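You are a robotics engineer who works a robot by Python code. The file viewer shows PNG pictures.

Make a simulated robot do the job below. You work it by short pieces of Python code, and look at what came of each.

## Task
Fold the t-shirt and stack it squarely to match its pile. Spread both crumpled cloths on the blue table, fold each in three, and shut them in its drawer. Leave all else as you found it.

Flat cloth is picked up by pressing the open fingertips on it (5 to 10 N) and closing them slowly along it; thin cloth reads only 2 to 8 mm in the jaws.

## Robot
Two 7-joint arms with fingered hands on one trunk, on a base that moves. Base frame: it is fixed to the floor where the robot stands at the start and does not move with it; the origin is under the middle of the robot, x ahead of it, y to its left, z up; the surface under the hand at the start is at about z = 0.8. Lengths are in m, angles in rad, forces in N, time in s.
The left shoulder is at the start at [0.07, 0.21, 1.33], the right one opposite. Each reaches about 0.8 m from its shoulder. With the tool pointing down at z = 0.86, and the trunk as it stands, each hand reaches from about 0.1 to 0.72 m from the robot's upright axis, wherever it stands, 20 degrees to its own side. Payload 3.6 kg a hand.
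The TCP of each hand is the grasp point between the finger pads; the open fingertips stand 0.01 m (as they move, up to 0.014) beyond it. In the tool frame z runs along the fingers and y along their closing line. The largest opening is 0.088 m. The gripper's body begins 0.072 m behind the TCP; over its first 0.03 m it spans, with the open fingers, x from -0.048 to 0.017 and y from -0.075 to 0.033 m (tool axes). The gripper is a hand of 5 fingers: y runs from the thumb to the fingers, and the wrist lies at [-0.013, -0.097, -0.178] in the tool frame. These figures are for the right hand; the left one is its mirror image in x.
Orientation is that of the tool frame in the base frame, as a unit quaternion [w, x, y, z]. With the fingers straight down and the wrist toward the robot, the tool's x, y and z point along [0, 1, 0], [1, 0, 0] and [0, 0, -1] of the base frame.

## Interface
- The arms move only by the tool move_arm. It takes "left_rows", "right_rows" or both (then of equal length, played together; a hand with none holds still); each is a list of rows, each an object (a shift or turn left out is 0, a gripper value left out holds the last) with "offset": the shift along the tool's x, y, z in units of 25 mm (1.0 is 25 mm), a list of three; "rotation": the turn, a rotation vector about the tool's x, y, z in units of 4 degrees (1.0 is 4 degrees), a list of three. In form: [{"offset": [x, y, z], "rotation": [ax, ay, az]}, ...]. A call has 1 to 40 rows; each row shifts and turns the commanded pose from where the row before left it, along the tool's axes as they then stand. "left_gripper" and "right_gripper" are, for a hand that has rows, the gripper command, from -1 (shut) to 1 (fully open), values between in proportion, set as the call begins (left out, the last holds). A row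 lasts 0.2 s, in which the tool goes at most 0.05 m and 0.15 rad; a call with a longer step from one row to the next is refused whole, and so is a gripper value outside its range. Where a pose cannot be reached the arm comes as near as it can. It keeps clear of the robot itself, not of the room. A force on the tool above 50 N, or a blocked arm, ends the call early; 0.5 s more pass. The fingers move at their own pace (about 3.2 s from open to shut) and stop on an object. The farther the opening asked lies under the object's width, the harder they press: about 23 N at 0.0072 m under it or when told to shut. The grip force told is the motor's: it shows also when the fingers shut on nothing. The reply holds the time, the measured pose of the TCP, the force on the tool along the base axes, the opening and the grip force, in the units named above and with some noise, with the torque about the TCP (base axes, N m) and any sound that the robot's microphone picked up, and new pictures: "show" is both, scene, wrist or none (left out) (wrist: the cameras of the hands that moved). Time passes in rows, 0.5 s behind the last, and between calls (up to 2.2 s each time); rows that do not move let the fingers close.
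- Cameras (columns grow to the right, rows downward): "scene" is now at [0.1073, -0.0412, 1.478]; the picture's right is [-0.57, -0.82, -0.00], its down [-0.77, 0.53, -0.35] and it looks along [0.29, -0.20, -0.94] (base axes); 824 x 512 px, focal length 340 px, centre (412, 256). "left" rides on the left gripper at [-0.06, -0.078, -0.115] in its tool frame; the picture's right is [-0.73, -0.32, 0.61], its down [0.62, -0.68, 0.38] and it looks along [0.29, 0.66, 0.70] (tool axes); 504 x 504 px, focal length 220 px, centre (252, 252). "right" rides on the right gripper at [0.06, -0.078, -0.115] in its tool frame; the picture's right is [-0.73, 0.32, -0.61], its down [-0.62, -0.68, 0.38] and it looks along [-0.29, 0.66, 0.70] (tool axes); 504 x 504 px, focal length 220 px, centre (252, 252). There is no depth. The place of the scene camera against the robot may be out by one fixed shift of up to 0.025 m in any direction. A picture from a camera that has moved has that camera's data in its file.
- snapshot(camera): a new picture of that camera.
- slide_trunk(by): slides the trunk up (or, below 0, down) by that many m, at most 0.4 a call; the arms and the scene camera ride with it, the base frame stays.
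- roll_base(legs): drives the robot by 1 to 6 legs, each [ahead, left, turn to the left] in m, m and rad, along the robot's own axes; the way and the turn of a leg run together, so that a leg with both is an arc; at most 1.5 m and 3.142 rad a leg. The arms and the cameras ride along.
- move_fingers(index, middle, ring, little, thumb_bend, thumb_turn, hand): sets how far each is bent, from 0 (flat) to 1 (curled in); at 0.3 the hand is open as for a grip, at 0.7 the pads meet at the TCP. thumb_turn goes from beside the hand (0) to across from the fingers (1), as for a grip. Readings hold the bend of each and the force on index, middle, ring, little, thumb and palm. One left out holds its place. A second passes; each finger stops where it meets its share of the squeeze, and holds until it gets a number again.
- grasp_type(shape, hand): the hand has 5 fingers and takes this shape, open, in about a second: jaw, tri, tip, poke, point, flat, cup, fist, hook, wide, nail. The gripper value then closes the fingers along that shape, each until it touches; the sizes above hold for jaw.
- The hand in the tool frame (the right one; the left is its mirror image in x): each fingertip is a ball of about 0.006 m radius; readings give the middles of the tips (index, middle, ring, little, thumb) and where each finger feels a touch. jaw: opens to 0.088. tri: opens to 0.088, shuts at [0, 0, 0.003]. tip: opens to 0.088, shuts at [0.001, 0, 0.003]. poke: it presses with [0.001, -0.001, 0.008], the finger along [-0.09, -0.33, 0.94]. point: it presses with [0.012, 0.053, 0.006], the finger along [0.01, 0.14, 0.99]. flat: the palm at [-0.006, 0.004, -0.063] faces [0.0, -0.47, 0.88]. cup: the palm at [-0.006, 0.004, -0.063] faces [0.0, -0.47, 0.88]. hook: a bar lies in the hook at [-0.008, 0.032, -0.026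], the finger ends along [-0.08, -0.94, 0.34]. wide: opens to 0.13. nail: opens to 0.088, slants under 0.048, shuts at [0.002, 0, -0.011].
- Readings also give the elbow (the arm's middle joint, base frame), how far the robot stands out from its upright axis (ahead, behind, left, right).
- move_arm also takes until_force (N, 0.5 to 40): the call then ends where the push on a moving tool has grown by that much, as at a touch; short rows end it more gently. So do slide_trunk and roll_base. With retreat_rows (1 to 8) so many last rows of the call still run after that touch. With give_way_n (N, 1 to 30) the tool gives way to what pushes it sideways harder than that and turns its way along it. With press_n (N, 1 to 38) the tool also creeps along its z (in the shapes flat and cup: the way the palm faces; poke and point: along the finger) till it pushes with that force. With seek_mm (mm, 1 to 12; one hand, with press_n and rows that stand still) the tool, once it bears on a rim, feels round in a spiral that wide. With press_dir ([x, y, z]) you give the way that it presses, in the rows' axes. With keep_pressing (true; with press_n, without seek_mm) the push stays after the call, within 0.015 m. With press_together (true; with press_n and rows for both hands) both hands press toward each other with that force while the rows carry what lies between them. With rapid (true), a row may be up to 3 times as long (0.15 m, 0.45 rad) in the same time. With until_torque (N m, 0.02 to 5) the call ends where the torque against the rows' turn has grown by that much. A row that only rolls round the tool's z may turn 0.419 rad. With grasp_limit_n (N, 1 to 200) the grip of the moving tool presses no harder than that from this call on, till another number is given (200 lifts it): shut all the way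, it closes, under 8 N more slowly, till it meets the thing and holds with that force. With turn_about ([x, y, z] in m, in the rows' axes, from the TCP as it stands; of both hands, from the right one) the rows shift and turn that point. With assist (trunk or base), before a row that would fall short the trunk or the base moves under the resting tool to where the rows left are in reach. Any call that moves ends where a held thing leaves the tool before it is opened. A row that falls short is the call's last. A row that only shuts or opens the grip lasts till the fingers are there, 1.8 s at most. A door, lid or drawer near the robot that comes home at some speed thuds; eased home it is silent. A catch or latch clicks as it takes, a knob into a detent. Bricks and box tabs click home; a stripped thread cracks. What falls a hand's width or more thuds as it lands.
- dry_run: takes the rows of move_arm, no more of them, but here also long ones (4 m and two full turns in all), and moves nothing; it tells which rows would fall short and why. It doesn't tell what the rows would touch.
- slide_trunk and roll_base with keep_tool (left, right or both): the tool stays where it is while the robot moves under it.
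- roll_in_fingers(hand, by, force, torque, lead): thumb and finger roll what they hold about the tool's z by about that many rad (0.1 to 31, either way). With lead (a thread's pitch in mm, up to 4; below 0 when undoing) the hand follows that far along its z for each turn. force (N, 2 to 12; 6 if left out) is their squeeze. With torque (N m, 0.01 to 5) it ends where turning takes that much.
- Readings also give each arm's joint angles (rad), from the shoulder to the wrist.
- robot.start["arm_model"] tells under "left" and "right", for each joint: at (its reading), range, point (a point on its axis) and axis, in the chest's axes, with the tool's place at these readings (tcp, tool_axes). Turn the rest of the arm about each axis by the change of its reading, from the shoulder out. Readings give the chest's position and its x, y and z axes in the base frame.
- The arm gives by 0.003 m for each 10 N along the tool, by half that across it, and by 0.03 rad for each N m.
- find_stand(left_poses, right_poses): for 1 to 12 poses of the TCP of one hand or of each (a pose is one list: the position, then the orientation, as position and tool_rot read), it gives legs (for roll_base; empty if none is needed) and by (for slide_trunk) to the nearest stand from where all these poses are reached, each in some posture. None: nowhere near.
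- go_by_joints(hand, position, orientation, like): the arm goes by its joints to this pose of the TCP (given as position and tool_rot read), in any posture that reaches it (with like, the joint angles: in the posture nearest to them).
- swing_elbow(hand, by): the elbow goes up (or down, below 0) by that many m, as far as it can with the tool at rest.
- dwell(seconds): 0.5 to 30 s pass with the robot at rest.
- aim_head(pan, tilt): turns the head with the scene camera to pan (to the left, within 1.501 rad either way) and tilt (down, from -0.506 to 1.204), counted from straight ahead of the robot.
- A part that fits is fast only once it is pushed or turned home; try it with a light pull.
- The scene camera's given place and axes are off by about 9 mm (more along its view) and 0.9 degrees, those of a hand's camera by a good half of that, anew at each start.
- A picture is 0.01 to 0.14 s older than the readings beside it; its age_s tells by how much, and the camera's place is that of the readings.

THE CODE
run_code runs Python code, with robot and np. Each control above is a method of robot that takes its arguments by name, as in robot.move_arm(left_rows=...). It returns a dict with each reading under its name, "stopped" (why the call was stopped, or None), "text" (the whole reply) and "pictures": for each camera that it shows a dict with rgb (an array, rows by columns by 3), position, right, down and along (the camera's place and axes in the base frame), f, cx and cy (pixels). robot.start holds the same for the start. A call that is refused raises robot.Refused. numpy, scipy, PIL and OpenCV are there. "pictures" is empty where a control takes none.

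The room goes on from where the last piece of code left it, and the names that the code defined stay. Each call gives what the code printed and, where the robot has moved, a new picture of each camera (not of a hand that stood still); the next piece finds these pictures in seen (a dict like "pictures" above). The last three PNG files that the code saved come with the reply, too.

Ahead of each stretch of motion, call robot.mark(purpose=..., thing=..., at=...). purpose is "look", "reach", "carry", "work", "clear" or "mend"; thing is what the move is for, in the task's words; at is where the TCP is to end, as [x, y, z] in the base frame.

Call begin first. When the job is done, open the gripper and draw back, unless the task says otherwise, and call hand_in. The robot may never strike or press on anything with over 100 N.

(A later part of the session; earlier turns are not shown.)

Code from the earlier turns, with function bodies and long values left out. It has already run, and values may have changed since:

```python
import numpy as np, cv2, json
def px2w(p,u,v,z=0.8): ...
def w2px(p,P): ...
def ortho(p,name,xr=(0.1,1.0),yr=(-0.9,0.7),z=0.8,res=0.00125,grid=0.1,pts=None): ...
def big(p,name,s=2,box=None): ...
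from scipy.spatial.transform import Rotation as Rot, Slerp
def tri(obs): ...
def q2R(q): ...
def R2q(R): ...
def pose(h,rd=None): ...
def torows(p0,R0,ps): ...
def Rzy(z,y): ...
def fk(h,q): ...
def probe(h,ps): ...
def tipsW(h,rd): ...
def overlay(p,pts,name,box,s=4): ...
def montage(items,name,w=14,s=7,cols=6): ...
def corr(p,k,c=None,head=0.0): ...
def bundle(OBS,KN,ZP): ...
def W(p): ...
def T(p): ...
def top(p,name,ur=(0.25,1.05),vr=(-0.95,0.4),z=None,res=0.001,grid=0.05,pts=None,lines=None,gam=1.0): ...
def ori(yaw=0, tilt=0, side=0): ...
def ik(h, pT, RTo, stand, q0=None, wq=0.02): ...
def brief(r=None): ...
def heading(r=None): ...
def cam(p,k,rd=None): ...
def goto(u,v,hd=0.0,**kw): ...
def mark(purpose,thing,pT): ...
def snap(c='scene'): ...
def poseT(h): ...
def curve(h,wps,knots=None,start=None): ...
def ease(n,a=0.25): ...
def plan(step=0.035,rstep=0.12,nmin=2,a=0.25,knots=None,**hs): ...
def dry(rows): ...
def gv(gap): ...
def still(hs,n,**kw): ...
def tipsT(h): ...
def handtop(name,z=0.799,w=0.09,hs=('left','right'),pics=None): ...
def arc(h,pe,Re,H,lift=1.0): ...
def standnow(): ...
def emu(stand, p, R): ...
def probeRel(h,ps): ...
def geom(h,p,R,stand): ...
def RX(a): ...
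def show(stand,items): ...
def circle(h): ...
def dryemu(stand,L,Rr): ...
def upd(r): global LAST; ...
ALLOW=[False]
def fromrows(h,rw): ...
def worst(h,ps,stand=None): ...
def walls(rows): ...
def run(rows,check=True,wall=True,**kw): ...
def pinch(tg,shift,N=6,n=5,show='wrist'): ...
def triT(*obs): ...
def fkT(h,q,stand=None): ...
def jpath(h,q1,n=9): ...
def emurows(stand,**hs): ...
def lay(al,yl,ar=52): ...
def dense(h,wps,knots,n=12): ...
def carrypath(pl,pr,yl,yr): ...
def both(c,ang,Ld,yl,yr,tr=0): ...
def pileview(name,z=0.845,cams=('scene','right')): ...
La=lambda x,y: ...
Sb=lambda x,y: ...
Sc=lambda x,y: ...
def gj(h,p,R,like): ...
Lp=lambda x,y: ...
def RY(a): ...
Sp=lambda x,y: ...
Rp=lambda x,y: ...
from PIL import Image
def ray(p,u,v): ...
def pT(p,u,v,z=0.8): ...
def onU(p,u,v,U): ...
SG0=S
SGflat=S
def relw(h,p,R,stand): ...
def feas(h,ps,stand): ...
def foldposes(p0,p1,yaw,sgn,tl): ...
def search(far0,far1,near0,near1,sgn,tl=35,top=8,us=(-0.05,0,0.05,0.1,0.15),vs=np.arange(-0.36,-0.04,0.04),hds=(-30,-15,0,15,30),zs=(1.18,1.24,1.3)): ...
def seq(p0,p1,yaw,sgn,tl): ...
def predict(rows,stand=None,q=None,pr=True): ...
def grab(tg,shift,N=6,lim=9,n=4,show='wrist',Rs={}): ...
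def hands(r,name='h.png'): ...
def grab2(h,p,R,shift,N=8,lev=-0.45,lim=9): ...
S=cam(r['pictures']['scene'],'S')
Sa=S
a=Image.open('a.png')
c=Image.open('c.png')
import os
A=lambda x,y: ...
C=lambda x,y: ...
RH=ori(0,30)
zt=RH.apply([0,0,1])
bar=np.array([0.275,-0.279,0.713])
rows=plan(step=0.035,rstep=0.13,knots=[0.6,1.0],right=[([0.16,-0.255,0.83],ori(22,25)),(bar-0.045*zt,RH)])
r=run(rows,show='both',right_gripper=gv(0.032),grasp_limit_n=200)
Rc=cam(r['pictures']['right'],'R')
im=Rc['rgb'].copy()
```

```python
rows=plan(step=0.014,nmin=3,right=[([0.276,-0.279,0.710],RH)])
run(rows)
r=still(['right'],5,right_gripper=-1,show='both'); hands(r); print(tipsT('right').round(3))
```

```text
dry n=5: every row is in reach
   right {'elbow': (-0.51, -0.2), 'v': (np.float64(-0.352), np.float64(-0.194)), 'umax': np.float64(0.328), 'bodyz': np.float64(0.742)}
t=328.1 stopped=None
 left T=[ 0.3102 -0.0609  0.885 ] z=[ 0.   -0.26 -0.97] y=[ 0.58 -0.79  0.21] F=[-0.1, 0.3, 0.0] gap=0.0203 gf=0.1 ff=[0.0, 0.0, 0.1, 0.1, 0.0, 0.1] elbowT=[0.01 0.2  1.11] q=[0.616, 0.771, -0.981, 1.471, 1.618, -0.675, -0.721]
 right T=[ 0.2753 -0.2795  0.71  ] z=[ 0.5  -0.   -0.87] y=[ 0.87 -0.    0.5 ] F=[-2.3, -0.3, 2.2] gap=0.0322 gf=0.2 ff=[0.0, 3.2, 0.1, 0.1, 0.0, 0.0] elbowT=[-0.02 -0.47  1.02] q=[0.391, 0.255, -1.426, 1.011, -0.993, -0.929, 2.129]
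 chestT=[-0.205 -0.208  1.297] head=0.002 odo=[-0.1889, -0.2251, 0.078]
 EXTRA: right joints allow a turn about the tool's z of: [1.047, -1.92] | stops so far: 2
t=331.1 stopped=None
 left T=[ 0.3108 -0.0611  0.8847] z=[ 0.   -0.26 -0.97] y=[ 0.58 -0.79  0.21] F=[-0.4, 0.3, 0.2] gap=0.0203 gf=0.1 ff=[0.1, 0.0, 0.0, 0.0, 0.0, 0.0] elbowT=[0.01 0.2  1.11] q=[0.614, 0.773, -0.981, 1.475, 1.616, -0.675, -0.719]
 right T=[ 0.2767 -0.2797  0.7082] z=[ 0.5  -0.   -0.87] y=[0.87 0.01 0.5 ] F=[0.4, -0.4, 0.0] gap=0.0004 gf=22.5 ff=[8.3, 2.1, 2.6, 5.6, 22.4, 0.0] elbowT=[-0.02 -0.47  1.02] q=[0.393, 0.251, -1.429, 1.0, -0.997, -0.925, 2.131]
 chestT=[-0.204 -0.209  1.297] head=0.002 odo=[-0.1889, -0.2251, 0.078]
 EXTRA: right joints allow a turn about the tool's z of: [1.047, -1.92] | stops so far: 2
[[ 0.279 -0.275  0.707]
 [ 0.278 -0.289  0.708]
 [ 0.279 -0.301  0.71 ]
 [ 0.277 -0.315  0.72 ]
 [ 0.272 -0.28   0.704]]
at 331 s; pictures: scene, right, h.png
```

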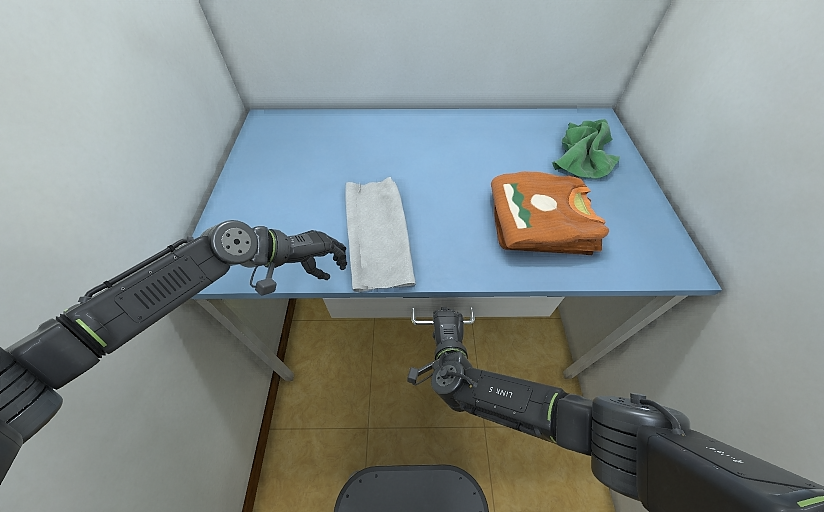

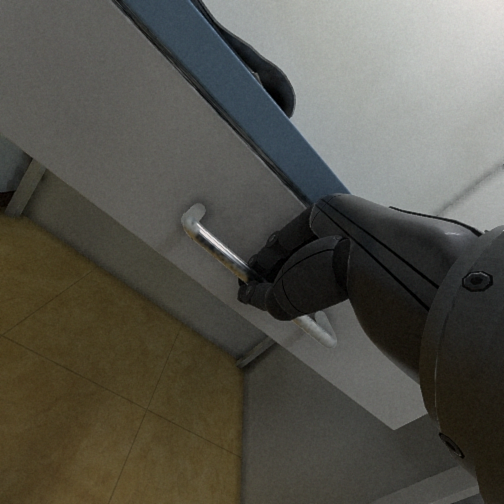

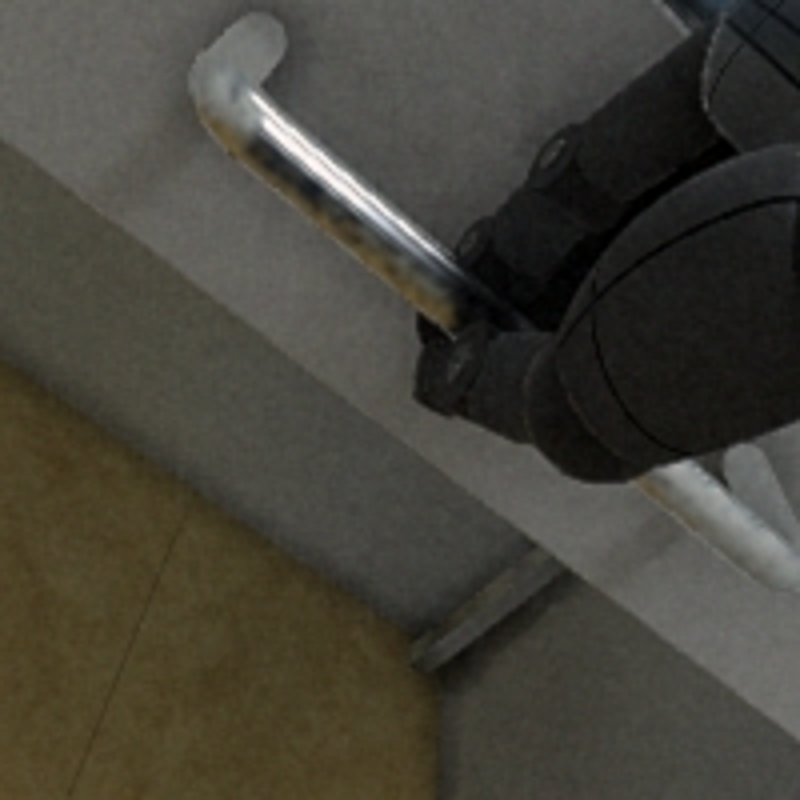

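```python
mark('work','drawer',[-0.02,-0.28,0.709])
p0,R0=poseT('right')
full=plan(step=0.03,right=[([-0.05,p0[1],p0[2]],None)]); dry(full); walls(full); predict(full)
ALLOW[0]=True
rows=plan(step=0.006,a=0,right=[([p0[0]-0.025,p0[1],p0[2]],None)])
r=run(rows,check=False,until_force=38,give_way_n=10)
ALLOW[0]=False
print([l for l in r['text'].split('\n') if 'sound' in l or 'heard' in l])
```

```text
dry n=14: every row is in reach
   right {'elbow': (-0.51, -0.19), 'v': (np.float64(-0.352), np.float64(-0.195)), 'umax': np.float64(0.321), 'bodyz': np.float64(0.74)}
right elbow v -0.51 -0.47 z 1.0 1.02 end [-0.2  -0.51  1.01] [-0.25  0.39 -1.46  1.33 -1.47 -1.37  2.18]
   right {'elbow': (-0.48, -0.23), 'v': (np.float64(-0.352), np.float64(-0.195)), 'umax': np.float64(0.324), 'bodyz': np.float64(0.74)}
t=332.5 stopped=None
 left T=[ 0.312  -0.0608  0.8839] z=[ 0.   -0.26 -0.97] y=[ 0.58 -0.79  0.21] F=[-0.1, 0.4, 0.3] gap=0.0203 gf=0.1 ff=[0.0, 0.0, 0.0, 0.1, 0.1, 0.0] elbowT=[0.01 0.2  1.11] q=[0.613, 0.778, -0.981, 1.484, 1.614, -0.672, -0.714]
 right T=[ 0.259  -0.2798  0.7079] z=[ 0.5  -0.   -0.87] y=[0.87 0.01 0.5 ] F=[18.1, 2.5, -2.9] gap=0.0000 gf=22.9 ff=[11.8, 4.0, 4.9, 8.1, 19.7, 0.1] elbowT=[-0.03 -0.48  1.01] q=[0.354, 0.283, -1.429, 1.072, -1.011, -0.965, 2.112]
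 chestT=[-0.2   -0.209  1.297] head=0.002 odo=[-0.1888, -0.2251, 0.078]
 EXTRA: right joints allow a turn about the tool's z of: [1.396, -5.585] | stops so far: 2
[]
at 333 s; pictures: scene, right
```

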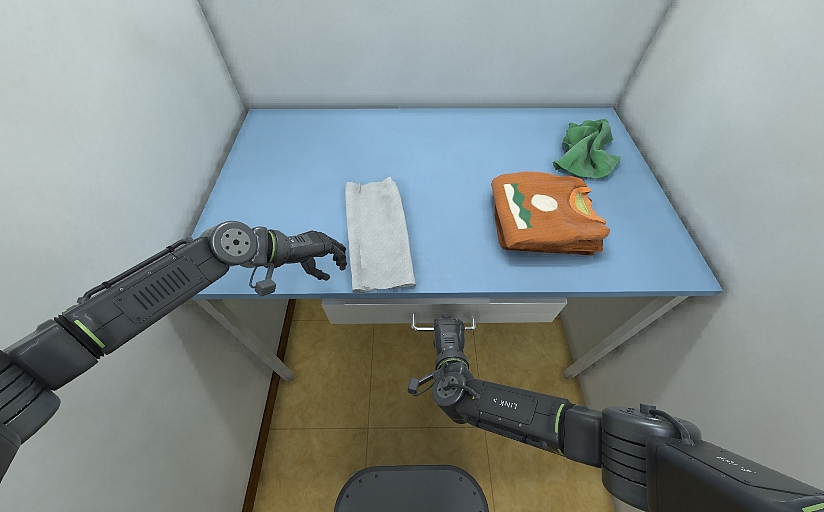

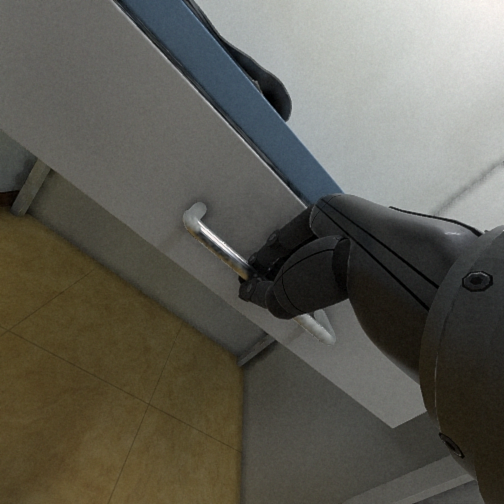

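```python
p1,_=poseT('right')
rows=plan(step=0.014,right=[([p1[0]-0.16,p1[1],p1[2]],None)])
r=run(rows,give_way_n=10,show='both')
S=snap('scene'); big(S,'s.png',3,(250,230,650,480)); L=snap('left'); big(L,'l.png',2)
```

```text
dry n=15: every row is in reach
   right {'elbow': (-0.51, -0.19), 'v': (np.float64(-0.353), np.float64(-0.195)), 'umax': np.float64(0.308), 'bodyz': np.float64(0.74)}
t=336.0 stopped=None
 left T=[ 0.3117 -0.061   0.884 ] z=[ 0.   -0.26 -0.97] y=[ 0.58 -0.79  0.21] F=[-0.5, 0.4, 0.2] gap=0.0203 gf=0.1 ff=[0.0, 0.1, 0.1, 0.0, 0.0, 0.0] elbowT=[0.01 0.2  1.11] q=[0.614, 0.775, -0.981, 1.478, 1.616, -0.674, -0.717]
 right T=[ 0.1    -0.2784  0.7076] z=[ 0.5  -0.01 -0.87] y=[0.87 0.01 0.5 ] F=[18.3, 1.7, 0.1] gap=0.0000 gf=22.9 ff=[11.7, 3.8, 4.8, 8.6, 19.7, 0.1] elbowT=[-0.11 -0.51  1.  ] q=[0.068, 0.394, -1.482, 1.347, -1.194, -1.229, 2.094]
 chestT=[-0.201 -0.209  1.297] head=0.002 odo=[-0.1889, -0.2251, 0.078]
 EXTRA: right joints allow a turn about the tool's z of: [1.571, -2.269] | stops so far: 2
at 336 s; pictures: scene, right, s.png, l.png
```

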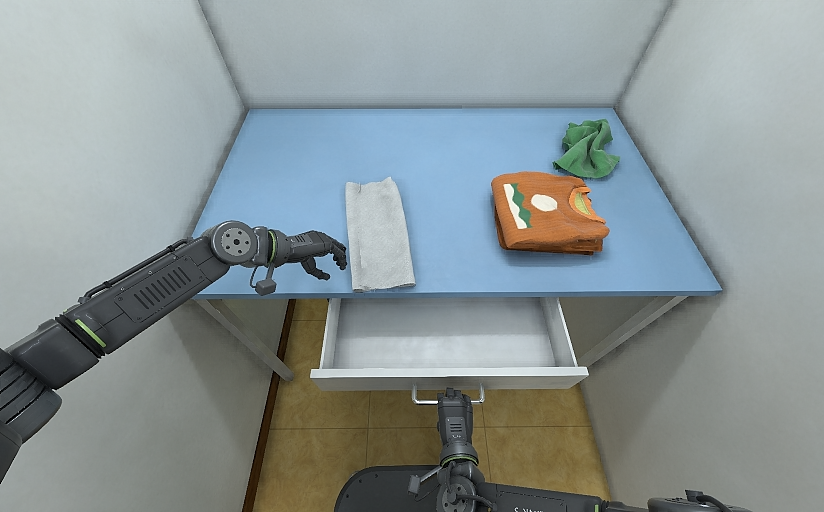

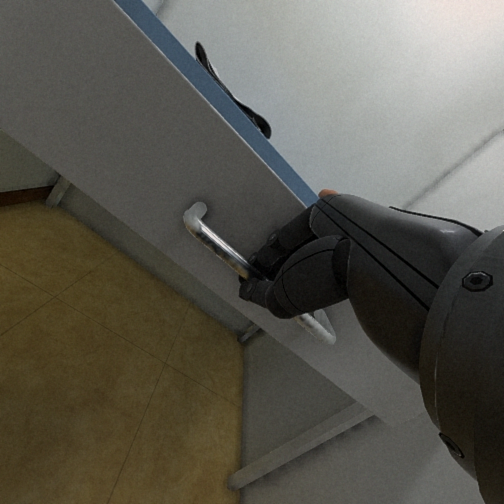

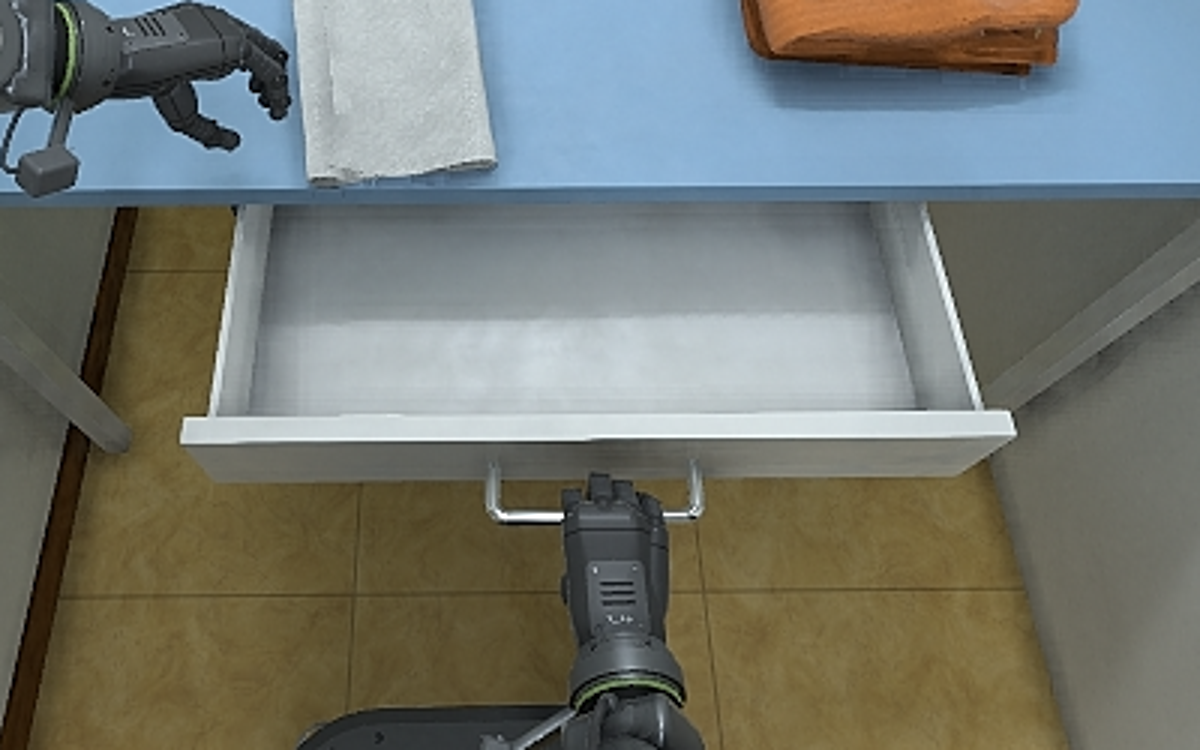

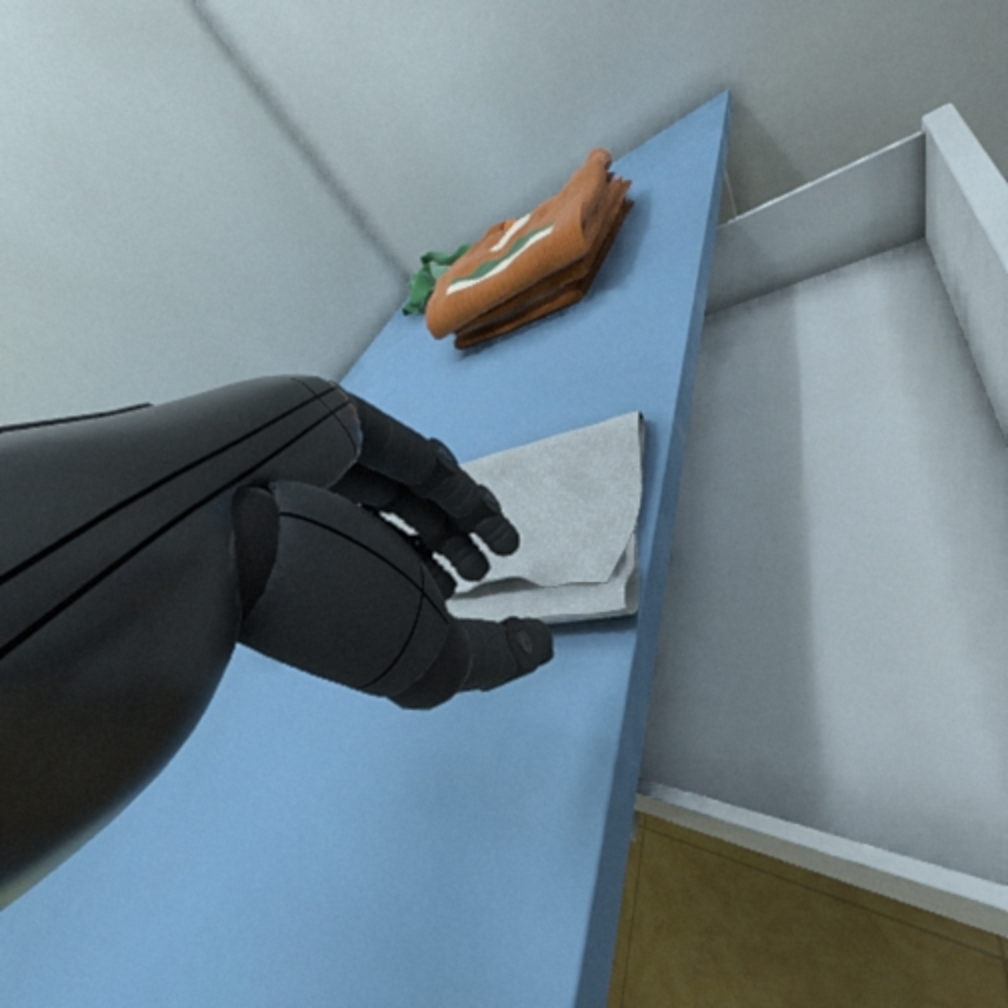

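```python
p1,_=poseT('right')
rows=plan(step=0.006,a=0,right=[([-0.095,p1[1],p1[2]],None)])
dry(rows); predict(rows)
ALLOW[0]=True
r=run(rows,check=False,until_force=10,give_way_n=10,show='scene')
ALLOW[0]=False
S=snap('scene'); big(S,'s.png',3,(250,230,650,512))
```

```text
dry n=33: right hand would fall short: row 25, 26, 27, 28, 29, 30, 31, 32, 33 (row 25: the arm would meet the robot's body; short by 0.006 m and 0.0 rad; no clear posture reaches the last pose from here; it does with the base -0.071 m ahead and 0.071 to the left; it does with the tool turned by [-0.035, 0.524, 0.0] rad about the base axes; with assist the robot looks for a place from which the rows are in reach)
right elbow v -0.51 -0.5 z 1.0 1.02 end [-0.24 -0.5   1.02] [-0.39  0.35 -1.37  1.25 -1.63 -1.37  2.24]
   right {'elbow': (-0.51, -0.19), 'v': (np.float64(-0.351), np.float64(-0.193)), 'umax': np.float64(0.146), 'bodyz': np.float64(0.739)}
t=342.4 stopped=None
 left T=[ 0.3114 -0.061   0.8842] z=[ 0.   -0.26 -0.97] y=[ 0.58 -0.79  0.21] F=[-0.4, 0.2, 0.1] gap=0.0203 gf=0.1 ff=[0.1, 0.1, 0.0, 0.1, 0.0, 0.0] elbowT=[0.01 0.2  1.11] q=[0.614, 0.773, -0.981, 1.475, 1.616, -0.674, -0.721]
 right T=[-0.0432 -0.2774  0.7076] z=[ 0.5  -0.01 -0.87] y=[0.87 0.01 0.5 ] F=[18.0, 2.2, -1.2] gap=0.0000 gf=22.8 ff=[11.6, 4.1, 4.9, 8.5, 20.0, 0.1] elbowT=[-0.2  -0.51  1.01] q=[-0.206, 0.382, -1.508, 1.323, -1.429, -1.4, 2.176]
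 chestT=[-0.203 -0.209  1.297] head=0.002 odo=[-0.1889, -0.2251, 0.078]
 EXTRA: right hand out of reach, approached as far as the arm can: row 25 (row 25: the arm would meet the robot's body; short by 0.005 m and 0.0 rad) | right joints allow a turn about the tool's z of: [0.0, -4.014] | stops so far: 2
at 342 s; pictures: scene, right, s.png
```

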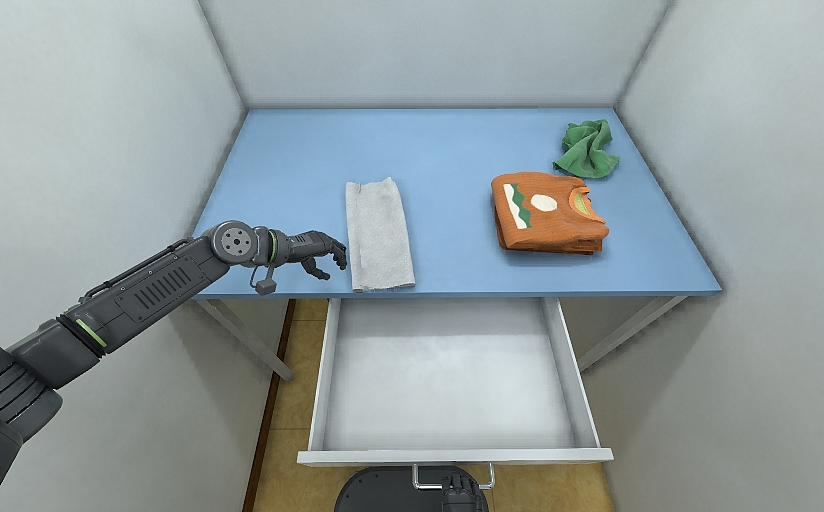

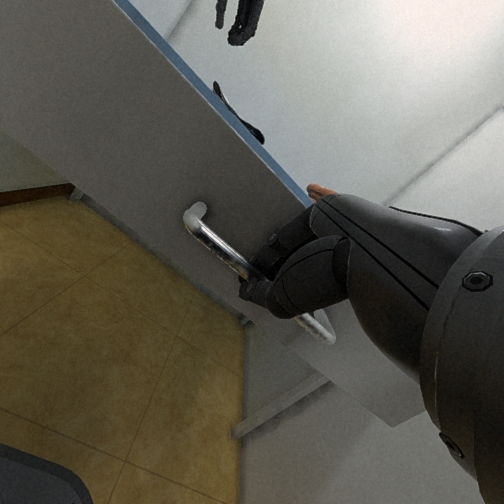

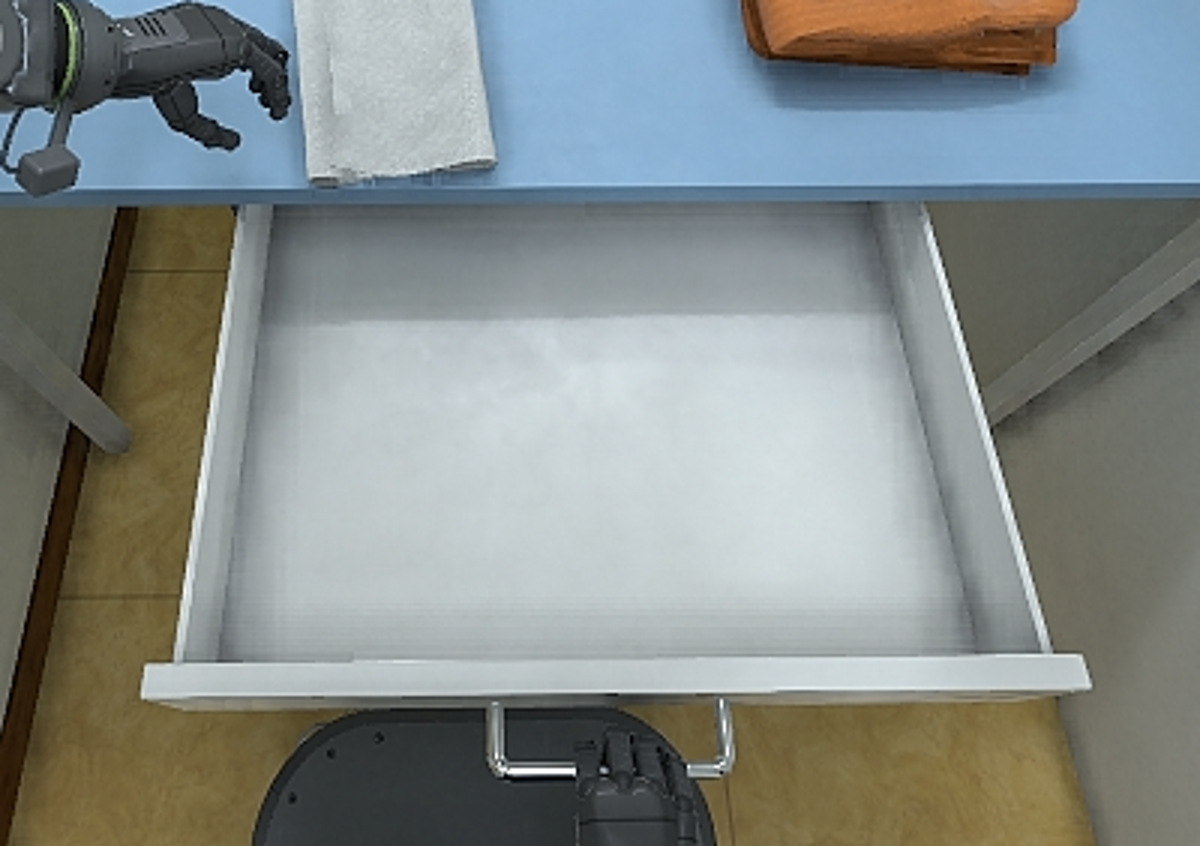

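```python
SD=S
Lc=snap('left'); 
B3=lambda x,y:(S,250+x/3,230+y/3)
# side walls: floor edges and top edges
for z in (0.655,0.665,0.675):
    print(z,'floor L',pT(*B3(270,208),z).round(3),pT(*B3(219,660),z).round(3),'floor R',pT(*B3(870,205),z).round(3),pT(*B3(975,652),z).round(3))
for z in (0.745,0.755,0.765):
    print(z,'top L',pT(*B3(243,208),z).round(3),pT(*B3(180,660),z).round(3),'top R',pT(*B3(924,205),z).round(3),pT(*B3(1044,652),z).round(3),'front',pT(*B3(145,663),z).round(3),pT(*B3(142,698),z).round(3),pT(*B3(1090,688),z).round(3))
print('floor corner from left cam (earlier pic)',[pT(L,463,119,z).round(3) for z in (0.655,0.665,0.675,0.685)], 'top corner',[pT(L,462,66,z).round(3) for z in (0.745,0.755,0.765)])
top(S,'t.png',ur=(-0.1,0.75),vr=(-0.7,0.1),res=0.0008,z=0.806)
def carryseq(yl0,yl1,yr0,yr1):
    c0=np.array([0.480,-0.134]); c1=np.array([0.225,-0.29]); L=[];Rr=[]
    for s,z in [(0,0.86),(0,0.812),(0,0.87),(0.5,0.87),(1,0.84),(1,0.685)]:
        a=np.radians(8+82*s); c=c0+(c1-c0)*s; d=0.149*np.array([np.cos(a),np.sin(a)])
        L.append((np.r_[c+d,z],ori(yl0+(yl1-yl0)*s,-3))); Rr.append((np.r_[c-d,z],ori(yr0+(yr1-yr0)*s,5)))
    return L,Rr
for st in [(-0.04,-0.22,0,1.2),(-0.04,-0.20,np.radians(-8),1.24),(-0.04,-0.17,np.radians(-15),1.297),(-0.06,-0.2,0,1.16)]:
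    L_,R_=carryseq(-20,45,0,78)
    print(st)
    print([ (round(float(geom('left',p,R,st)[0]),3),)+geom('left',p,R,st)[1:] for p,R in L_])
    print([ (round(float(geom('right',p,R,st)[0]),3),geom('right',p,R,st)[1],np.round(relw('right',p,R,st),2).tolist()) for p,R in R_])
    dryemu(st,L_,R_)
```

```text
0.655 floor L [ 0.371 -0.029  0.655] [ 0.025 -0.031  0.655] floor R [ 0.365 -0.557  0.655] [ 0.021 -0.549  0.655]
0.665 floor L [ 0.366 -0.032  0.665] [ 0.024 -0.033  0.665] floor R [ 0.36  -0.552  0.665] [ 0.02  -0.545  0.665]
0.675 floor L [ 0.361 -0.034  0.675] [ 0.023 -0.035  0.675] floor R [ 0.355 -0.548  0.675] [ 0.019 -0.541  0.675]
0.745 top L [ 0.324 -0.029  0.745] [ 0.017 -0.027  0.745] top R [ 0.318 -0.56   0.745] [ 0.012 -0.553  0.745] front [ 0.016 -0.006  0.745] [-0.003 -0.008  0.745] [-0.007 -0.574  0.745]
0.755 top L [ 0.319 -0.032  0.755] [ 0.016 -0.03   0.755] top R [ 0.312 -0.555  0.755] [ 0.011 -0.548  0.755] front [ 0.015 -0.009  0.755] [-0.003 -0.011  0.755] [-0.007 -0.569  0.755]
0.765 top L [ 0.313 -0.034  0.765] [ 0.015 -0.033  0.765] top R [ 0.307 -0.55   0.765] [ 0.011 -0.544  0.765] front [ 0.014 -0.012  0.765] [-0.004 -0.014  0.765] [-0.008 -0.564  0.765]
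floor corner from left cam (earlier pic) [array([ 0.141, -0.584,  0.655]), array([ 0.144, -0.566,  0.665]), array([ 0.147, -0.548,  0.675]), array([ 0.15 , -0.531,  0.685])] top corner [array([ 0.141, -0.603,  0.745]), array([ 0.144, -0.577,  0.755]), array([ 0.148, -0.552,  0.765])]
(-0.04, -0.22, 0, 1.2)
[(0.547, 36, (-0.16, 0.08)), (0.563, 50, (-0.15, 0.06)), (0.545, 35, (-0.17, 0.08)), (0.376, 7, (-0.29, 0.17)), (0.284, 0, (-0.31, 0.09)), (0.4, 8, (-0.31, 0.09))]
[(0.367, 1, [0.26, 0.26, -0.17]), (0.392, 5, [0.26, 0.26, -0.22]), (0.362, 0, [0.26, 0.26, -0.16]), (0.219, 26, [0.22, 0.02, -0.16]), (0.293, 15, [0.25, -0.12, -0.19]), (0.411, 41, [0.25, -0.12, -0.35])]
dry n=6: left hand would fall short: row 5, 6 (row 5: joint 6, 7 at its end (1 is at the shoulder); short by 0.064 m and 0.175 rad; the last pose is in reach with the trunk moved by 0.05 m; with assist the robot looks for a place from which the rows are in reach) | right hand would fall short: row 1, 2, 3, 4, 5, 6 (row 1: the arm would meet the robot's body; short by 0.035 m and 0.035 rad; another posture of the arm reaches the last pose; with assist the robot looks for a place from which the rows are in reach)
(-0.04, -0.2, np.float64(-0.13962634015954636), 1.24)
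[(0.535, 46, (-0.17, 0.1)), (0.554, 57, (-0.15, 0.08)), (0.531, 42, (-0.18, 0.1)), (0.372, 10, (-0.28, 0.17)), (0.306, 1, (-0.31, 0.09)), (0.43, 10, (-0.29, 0.09))]
[(0.395, 6, [0.25, 0.28, -0.21]), (0.422, 14, [0.25, 0.28, -0.26]), (0.39, 5, [0.25, 0.28, -0.2]), (0.268, 31, [0.24, 0.04, -0.2]), (0.343, 21, [0.3, -0.1, -0.23]), (0.462, 43, [0.3, -0.1, -0.39])]
dry n=6: left hand would fall short: row 5, 6 (row 5: joint 6, 7 at its end (1 is at the shoulder); short by 0.088 m and 0.227 rad; another posture of the arm reaches the last pose; with assist the robot looks for a place from which the rows are in reach) | right hand would fall short: row 1, 3 (row 1: the arm would meet the robot's body; short by 0.003 m and 0.0 rad; another posture of the arm reaches the last pose; with assist the robot looks for a place from which the rows are in reach)
(-0.04, -0.17, np.float64(-0.2617993877991494), 1.297)
[(0.54, 59, (-0.16, 0.1)), (0.564, 72, (-0.13, 0.07)), (0.535, 58, (-0.16, 0.1)), (0.391, 24, (-0.27, 0.17)), (0.352, 2, (-0.29, 0.1)), (0.483, 15, (-0.25, 0.07))]
[(0.428, 28, [0.25, 0.28, -0.27]), (0.46, 28, [0.25, 0.28, -0.32]), (0.422, 24, [0.25, 0.28, -0.26]), (0.329, 42, [0.27, 0.04, -0.26]), (0.409, 37, [0.34, -0.09, -0.29]), (0.53, 49, [0.34, -0.09, -0.44])]
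dry n=6: left hand would fall short: row 5, 6 (row 5: joint 3, 6, 7 at its end (1 is at the shoulder); short by 0.103 m and 0.262 rad; another posture of the arm reaches the last pose; with assist the robot looks for a place from which the rows are in reach)
(-0.06, -0.2, 0, 1.16)
[(0.559, 33, (-0.14, 0.08)), (0.571, 48, (-0.12, 0.06)), (0.557, 32, (-0.14, 0.08)), (0.387, 5, (-0.27, 0.17)), (0.285, 0, (-0.29, 0.08)), (0.385, 2, (-0.29, 0.1))]
[(0.347, 0, [0.28, 0.24, -0.13]), (0.368, 2, [0.28, 0.24, -0.18]), (0.344, 0, [0.28, 0.24, -0.12]), (0.206, 15, [0.24, 0.0, -0.12]), (0.292, 12, [0.27, -0.14, -0.15]), (0.395, 37, [0.27, -0.14, -0.31])]
dry n=6: left hand would fall short: row 5, 6 (row 5: joint 6, 7 at its end (1 is at the shoulder); short by 0.043 m and 0.105 rad; the last pose is in reach with the trunk moved by -0.1 m; with assist the robot looks for a place from which the rows are in reach) | right hand would fall short: row 1, 2, 3, 4, 5, 6 (row 1: the arm would meet the robot's body; short by 0.058 m and 0.07 rad; another posture of the arm reaches the last pose; with assist the robot looks for a place from which the rows are in reach)
at 342 s; pictures: scene, t.png
```

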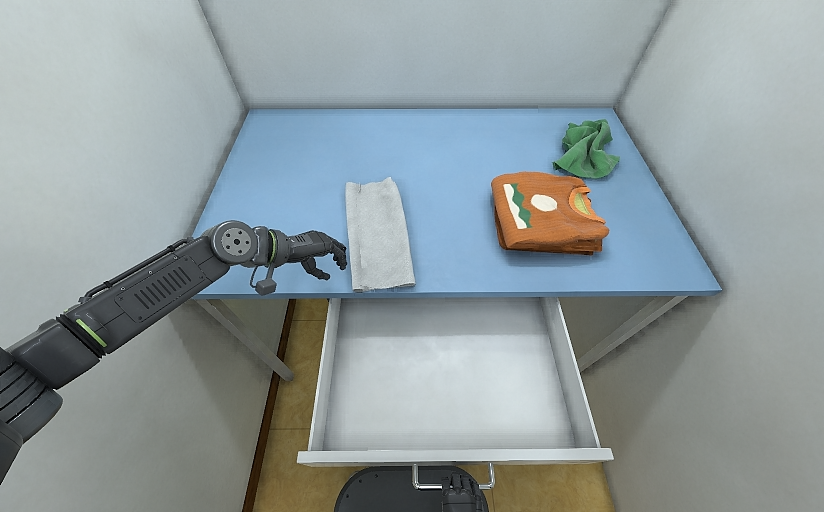

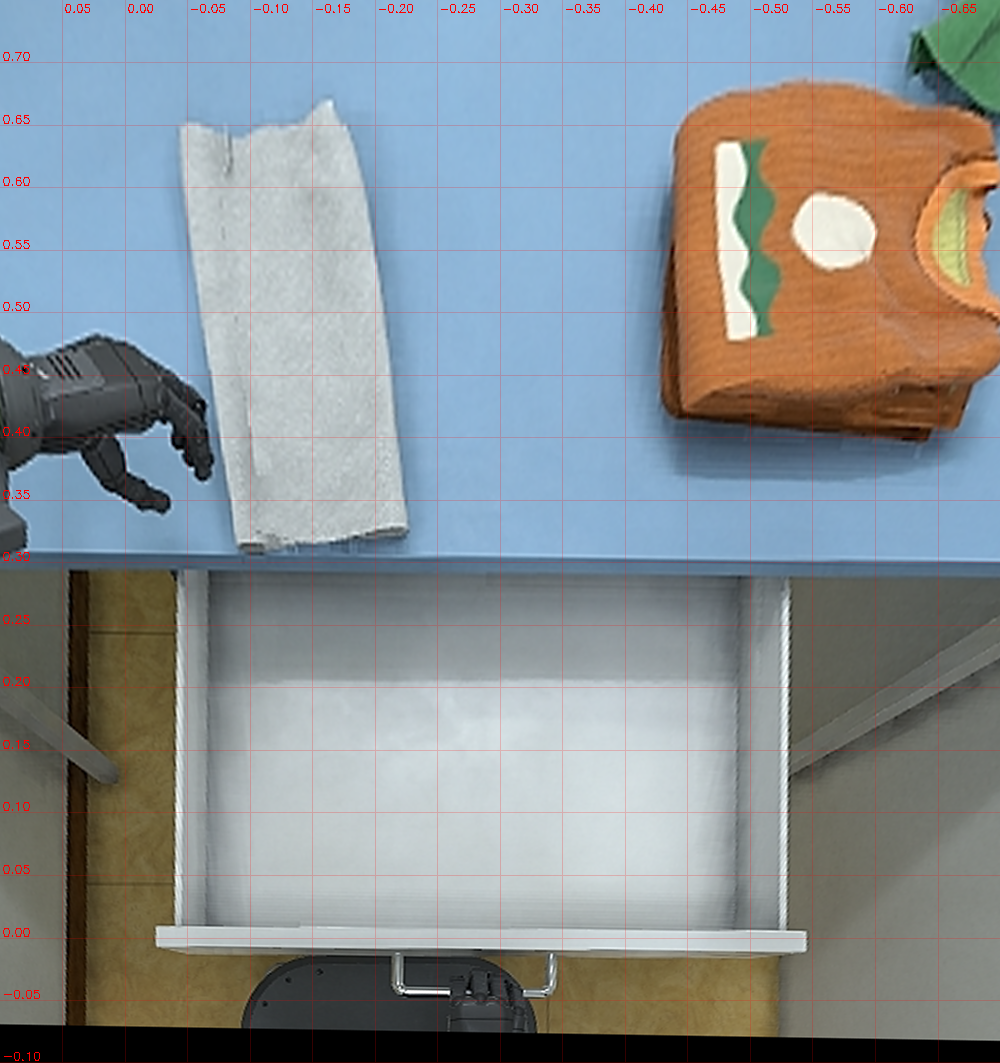

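```python
PS=(-0.04,-0.17,np.radians(-15),1.297)
def move_with(p,R,s0,s1):
    R0=Rot.from_euler('z',s0[2]);R1=Rot.from_euler('z',s1[2])
    rel=R0.inv().apply(np.array(p,float)-[s0[0],s0[1],s0[3]]);return R1.apply(rel)+[s1[0],s1[1],s1[3]],R1*R0.inv()*R
L_,R_=carryseq(-18,45,0,78)
for st in [(-0.15,-0.30,np.radians(15),1.297),(-0.12,-0.33,np.radians(20),1.297),(-0.10,-0.36,np.radians(15),1.297),(-0.12,-0.38,np.radians(25),1.297)]:
  for yl in (45,55):
    l0=move_with(*L_[2],PS,st); r0=move_with(*R_[2],PS,st)
    LL=[l0,([0.225,-0.14,0.84],ori(yl,0)),([0.225,-0.14,0.69],ori(yl,0))]; RRr=[r0,([0.225,-0.44,0.84],ori(78,0)),([0.225,-0.44,0.69],ori(78,0))]
    print(st,yl,l0[0].round(2),r0[0].round(2))
    print([ (round(float(geom('left',p,R,st)[0]),3),)+geom('left',p,R,st)[1:] for p,R in LL])
    print([ (round(float(geom('right',p,R,st)[0]),3),)+geom('right',p,R,st)[1:] for p,R in RRr])
    dryemu(st,LL,None)
```

```text
(-0.15, -0.3, np.float64(0.2617993877991494), 1.297) 45 [0.4  0.08 0.87] [ 0.16 -0.1   0.87]
[(0.535, 58, (-0.13, 0.13)), (0.416, 10, (-0.35, 0.06)), (0.529, 34, (-0.28, -0.0))]
[(0.422, 24, (-0.46, -0.18)), (0.376, 42, (-0.74, -0.28)), (0.498, 60, (-0.68, -0.35))]
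dry n=3: every row is in reach
(-0.15, -0.3, np.float64(0.2617993877991494), 1.297) 55 [0.4  0.08 0.87] [ 0.16 -0.1   0.87]
[(0.535, 58, (-0.13, 0.13)), (0.428, 7, (-0.35, 0.05)), (0.538, 34, (-0.28, -0.02))]
[(0.422, 24, (-0.46, -0.18)), (0.376, 42, (-0.74, -0.28)), (0.498, 60, (-0.68, -0.35))]
dry n=3: every row is in reach
(-0.12, -0.33, np.float64(0.3490658503988659), 1.297) 45 [0.39 0.1  0.87] [ 0.18 -0.1   0.87]
[(0.535, 58, (-0.14, 0.12)), (0.401, 14, (-0.37, 0.06)), (0.517, 36, (-0.31, -0.01))]
[(0.422, 24, (-0.47, -0.2)), (0.345, 42, (-0.77, -0.28)), (0.475, 58, (-0.7, -0.34))]
dry n=3: every row is in reach
(-0.12, -0.33, np.float64(0.3490658503988659), 1.297) 55 [0.39 0.1  0.87] [ 0.18 -0.1   0.87]
[(0.535, 58, (-0.14, 0.12)), (0.412, 9, (-0.37, 0.05)), (0.526, 35, (-0.3, -0.02))]
[(0.422, 24, (-0.47, -0.2)), (0.345, 42, (-0.77, -0.28)), (0.475, 58, (-0.7, -0.34))]
dry n=3: every row is in reach
(-0.1, -0.36, np.float64(0.2617993877991494), 1.297) 45 [0.45 0.02 0.87] [ 0.21 -0.16  0.87]
[(0.535, 58, (-0.19, 0.07)), (0.37, 17, (-0.4, 0.06)), (0.493, 40, (-0.34, -0.0))]
[(0.422, 24, (-0.52, -0.24)), (0.341, 42, (-0.79, -0.29)), (0.472, 51, (-0.73, -0.36))]
dry n=3: every row is in reach
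(-0.1, -0.36, np.float64(0.2617993877991494), 1.297) 55 [0.45 0.02 0.87] [ 0.21 -0.16  0.87]
[(0.535, 58, (-0.19, 0.07)), (0.379, 13, (-0.41, 0.05)), (0.5, 40, (-0.34, -0.01))]
[(0.422, 24, (-0.52, -0.24)), (0.341, 42, (-0.79, -0.29)), (0.472, 51, (-0.73, -0.36))]
dry n=3: every row is in reach
(-0.12, -0.38, np.float64(0.4363323129985824), 1.297) 45 [0.35 0.09 0.87] [ 0.16 -0.13  0.87]
[(0.535, 58, (-0.16, 0.08)), (0.407, 21, (-0.4, 0.04)), (0.521, 38, (-0.33, -0.03))]
[(0.422, 24, (-0.5, -0.23)), (0.335, 44, (-0.79, -0.29)), (0.468, 54, (-0.73, -0.35))]
dry n=3: every row is in reach
(-0.12, -0.38, np.float64(0.4363323129985824), 1.297) 55 [0.35 0.09 0.87] [ 0.16 -0.13  0.87]
[(0.535, 58, (-0.16, 0.08)), (0.417, 13, (-0.4, 0.03)), (0.529, 36, (-0.33, -0.05))]
[(0.422, 24, (-0.5, -0.23)), (0.335, 44, (-0.79, -0.29)), (0.468, 54, (-0.73, -0.35))]
dry n=3: every row is in reach
at 342 s; pictures: scene
```

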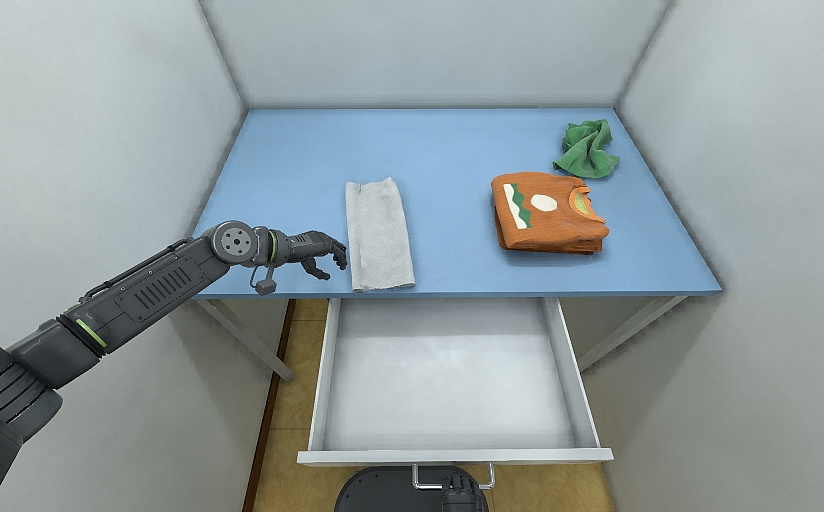

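```python
mark('clear','drawer',[-0.045,-0.277,0.80])
still(['right'],3,right_gripper=gv(0.028))
p1,R1=poseT('right'); st0=standnow()
RLp=ori(-15,-5); RRp=ori(3,5)
lt=move_with([0.622,-0.113,0.868],RLp,PS,st0); rt=move_with([0.335,-0.158,0.868],RRp,PS,st0)
rows=plan(step=0.035,rstep=0.12,knots=[0.3,0.55,1.0],
   right=[([p1[0]-0.002,p1[1],0.775],None),([0.0,-0.235,0.845],ori(5,22)),rt],
   left=[([0.345,-0.04,0.882],RX(-10)*ori(-40,0)),([0.38,-0.015,0.878],RX(-5)*ori(-24,-2)),lt])
predict(rows); dry(rows); walls(rows)
```

```text
t=345.9 stopped=None
 left T=[ 0.3105 -0.0611  0.8848] z=[ 0.   -0.26 -0.97] y=[ 0.58 -0.79  0.21] F=[-0.8, 0.7, 0.6] gap=0.0203 gf=0.1 ff=[0.1, 0.0, 0.0, 0.0, 0.0, 0.0] elbowT=[0.01 0.2  1.11] q=[0.616, 0.768, -0.981, 1.464, 1.62, -0.677, -0.726]
 right T=[-0.0417 -0.2767  0.7075] z=[ 0.5  -0.   -0.87] y=[0.87 0.   0.5 ] F=[0.4, 0.4, 0.7] gap=0.0286 gf=0.0 ff=[0.0, 0.3, 0.0, 0.1, 0.0, 0.1] elbowT=[-0.2  -0.51  1.01] q=[-0.204, 0.382, -1.501, 1.323, -1.426, -1.391, 2.182]
 chestT=[-0.206 -0.209  1.297] head=0.002 odo=[-0.1889, -0.2251, 0.078]
 EXTRA: right joints allow a turn about the tool's z of: [0.349, -4.014] | stops so far: 2
right elbow v -0.56 -0.41 z 0.99 1.03 end [-0.06 -0.41  1.  ] [ 0.21  0.08 -1.16  1.79 -0.33 -1.32  0.89]
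left elbow v 0.14 0.2 z 1.11 1.12 end [0.07 0.14 1.12] [ 0.81  0.54 -1.01  1.15  0.64 -0.92  0.6 ]
dry n=18: every row is in reach
   right {'elbow': (-0.56, -0.11), 'v': (np.float64(-0.349), np.float64(-0.045)), 'umax': np.float64(0.225), 'bodyz': np.float64(0.742)}
   left {'elbow': (-0.14, 0.21), 'v': (np.float64(-0.118), np.float64(0.128)), 'umax': np.float64(0.478), 'bodyz': np.float64(0.947)}
at 346 s; pictures: scene, right
```

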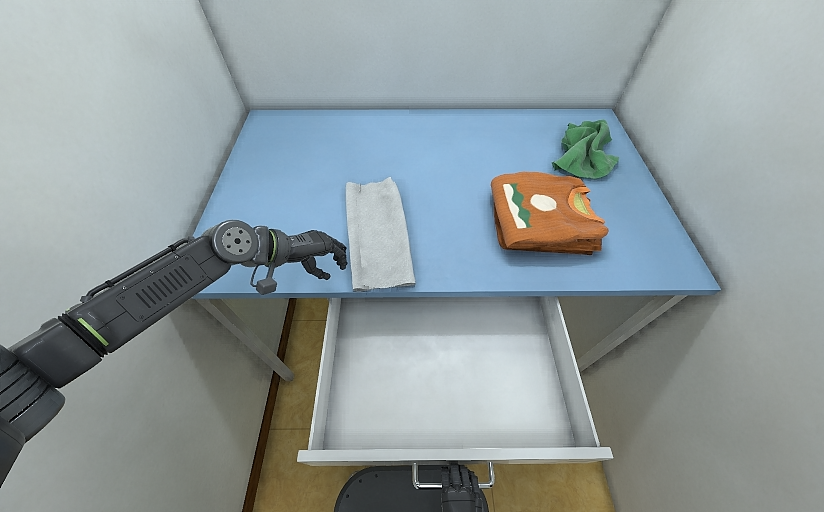

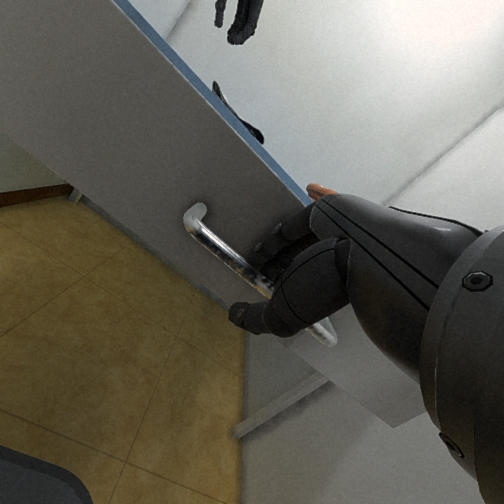

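```python
mark('reach','grey cloth',[0.622,-0.113,0.815])
n1=6
r=run({k:v for k,v in rows.items()},check=False,left_gripper=gv(0.046))
goto(PS[0],PS[1],PS[2]); brief()
S=snap('scene'); top(S,'t.png',ur=(0.2,0.75),vr=(-0.47,0.2),res=0.0005,z=0.806)
pics={h:robot.snapshot(camera=h)['pictures'][h] for h in ('left','right')}
handtop('h.png',z=0.806,w=0.1,pics=pics)
```

```text
right {'elbow': (-0.56, -0.11), 'v': (np.float64(-0.349), np.float64(-0.045)), 'umax': np.float64(0.225), 'bodyz': np.float64(0.742)}
   left {'elbow': (-0.14, 0.21), 'v': (np.float64(-0.118), np.float64(0.128)), 'umax': np.float64(0.478), 'bodyz': np.float64(0.947)}
t=350.1 stopped=None
 left T=[0.4186 0.0191 0.8676] z=[-0.09  0.   -1.  ] y=[ 1.   -0.   -0.09] F=[-0.5, 0.4, -0.9] gap=0.0454 gf=0.1 ff=[0.0, 0.0, 0.0, 0.0, 0.1, 0.0] elbowT=[0.07 0.14 1.12] q=[0.805, 0.545, -1.002, 1.157, 0.635, -0.923, 0.599]
 right T=[ 0.1448 -0.0999  0.8722] z=[ 0.08  0.03 -1.  ] y=[0.95 0.3  0.09] F=[0.0, 0.4, 1.3] gap=0.0288 gf=0.0 ff=[0.0, 0.0, 0.0, 0.0, 0.1, 0.0] elbowT=[-0.12 -0.39  0.99] q=[-0.002, -0.026, -0.979, 1.82, -0.468, -1.251, 0.679]
 chestT=[-0.205 -0.208  1.298] head=0.002 odo=[-0.1889, -0.2251, 0.078]
 EXTRA: left joints allow a turn about the tool's z of: [1.047, -1.396] | right joints allow a turn about the tool's z of: [0.175, -3.316] | stops so far: 2
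t=352.4 stopped=None
 left T=[ 0.6227 -0.1097  0.8682] z=[-0.08  0.02 -1.  ] y=[ 0.96 -0.26 -0.09] F=[0.0, 0.5, -1.0] gap=0.0454 gf=0.1 ff=[0.0, 0.0, 0.0, 0.0, 0.0, 0.0] elbowT=[0.32 0.1  1.12] q=[0.805, 0.545, -1.002, 1.157, 0.635, -0.925, 0.599]
 right T=[ 0.3273 -0.1539  0.8726] z=[ 0.09  0.01 -1.  ] y=[0.99 0.05 0.09] F=[0.9, 0.7, 1.3] gap=0.0288 gf=0.1 ff=[0.0, 0.0, 0.0, 0.0, 0.0, 0.1] elbowT=[-0.   -0.36  0.99] q=[-0.003, -0.028, -0.981, 1.82, -0.469, -1.251, 0.681]
 chestT=[-0.038 -0.17   1.298] head=-0.257 odo=[-0.0283, -0.1754, -0.172]
 EXTRA: stops so far: 2
at 352 s; pictures: scene, right, left, t.png, h.png
```

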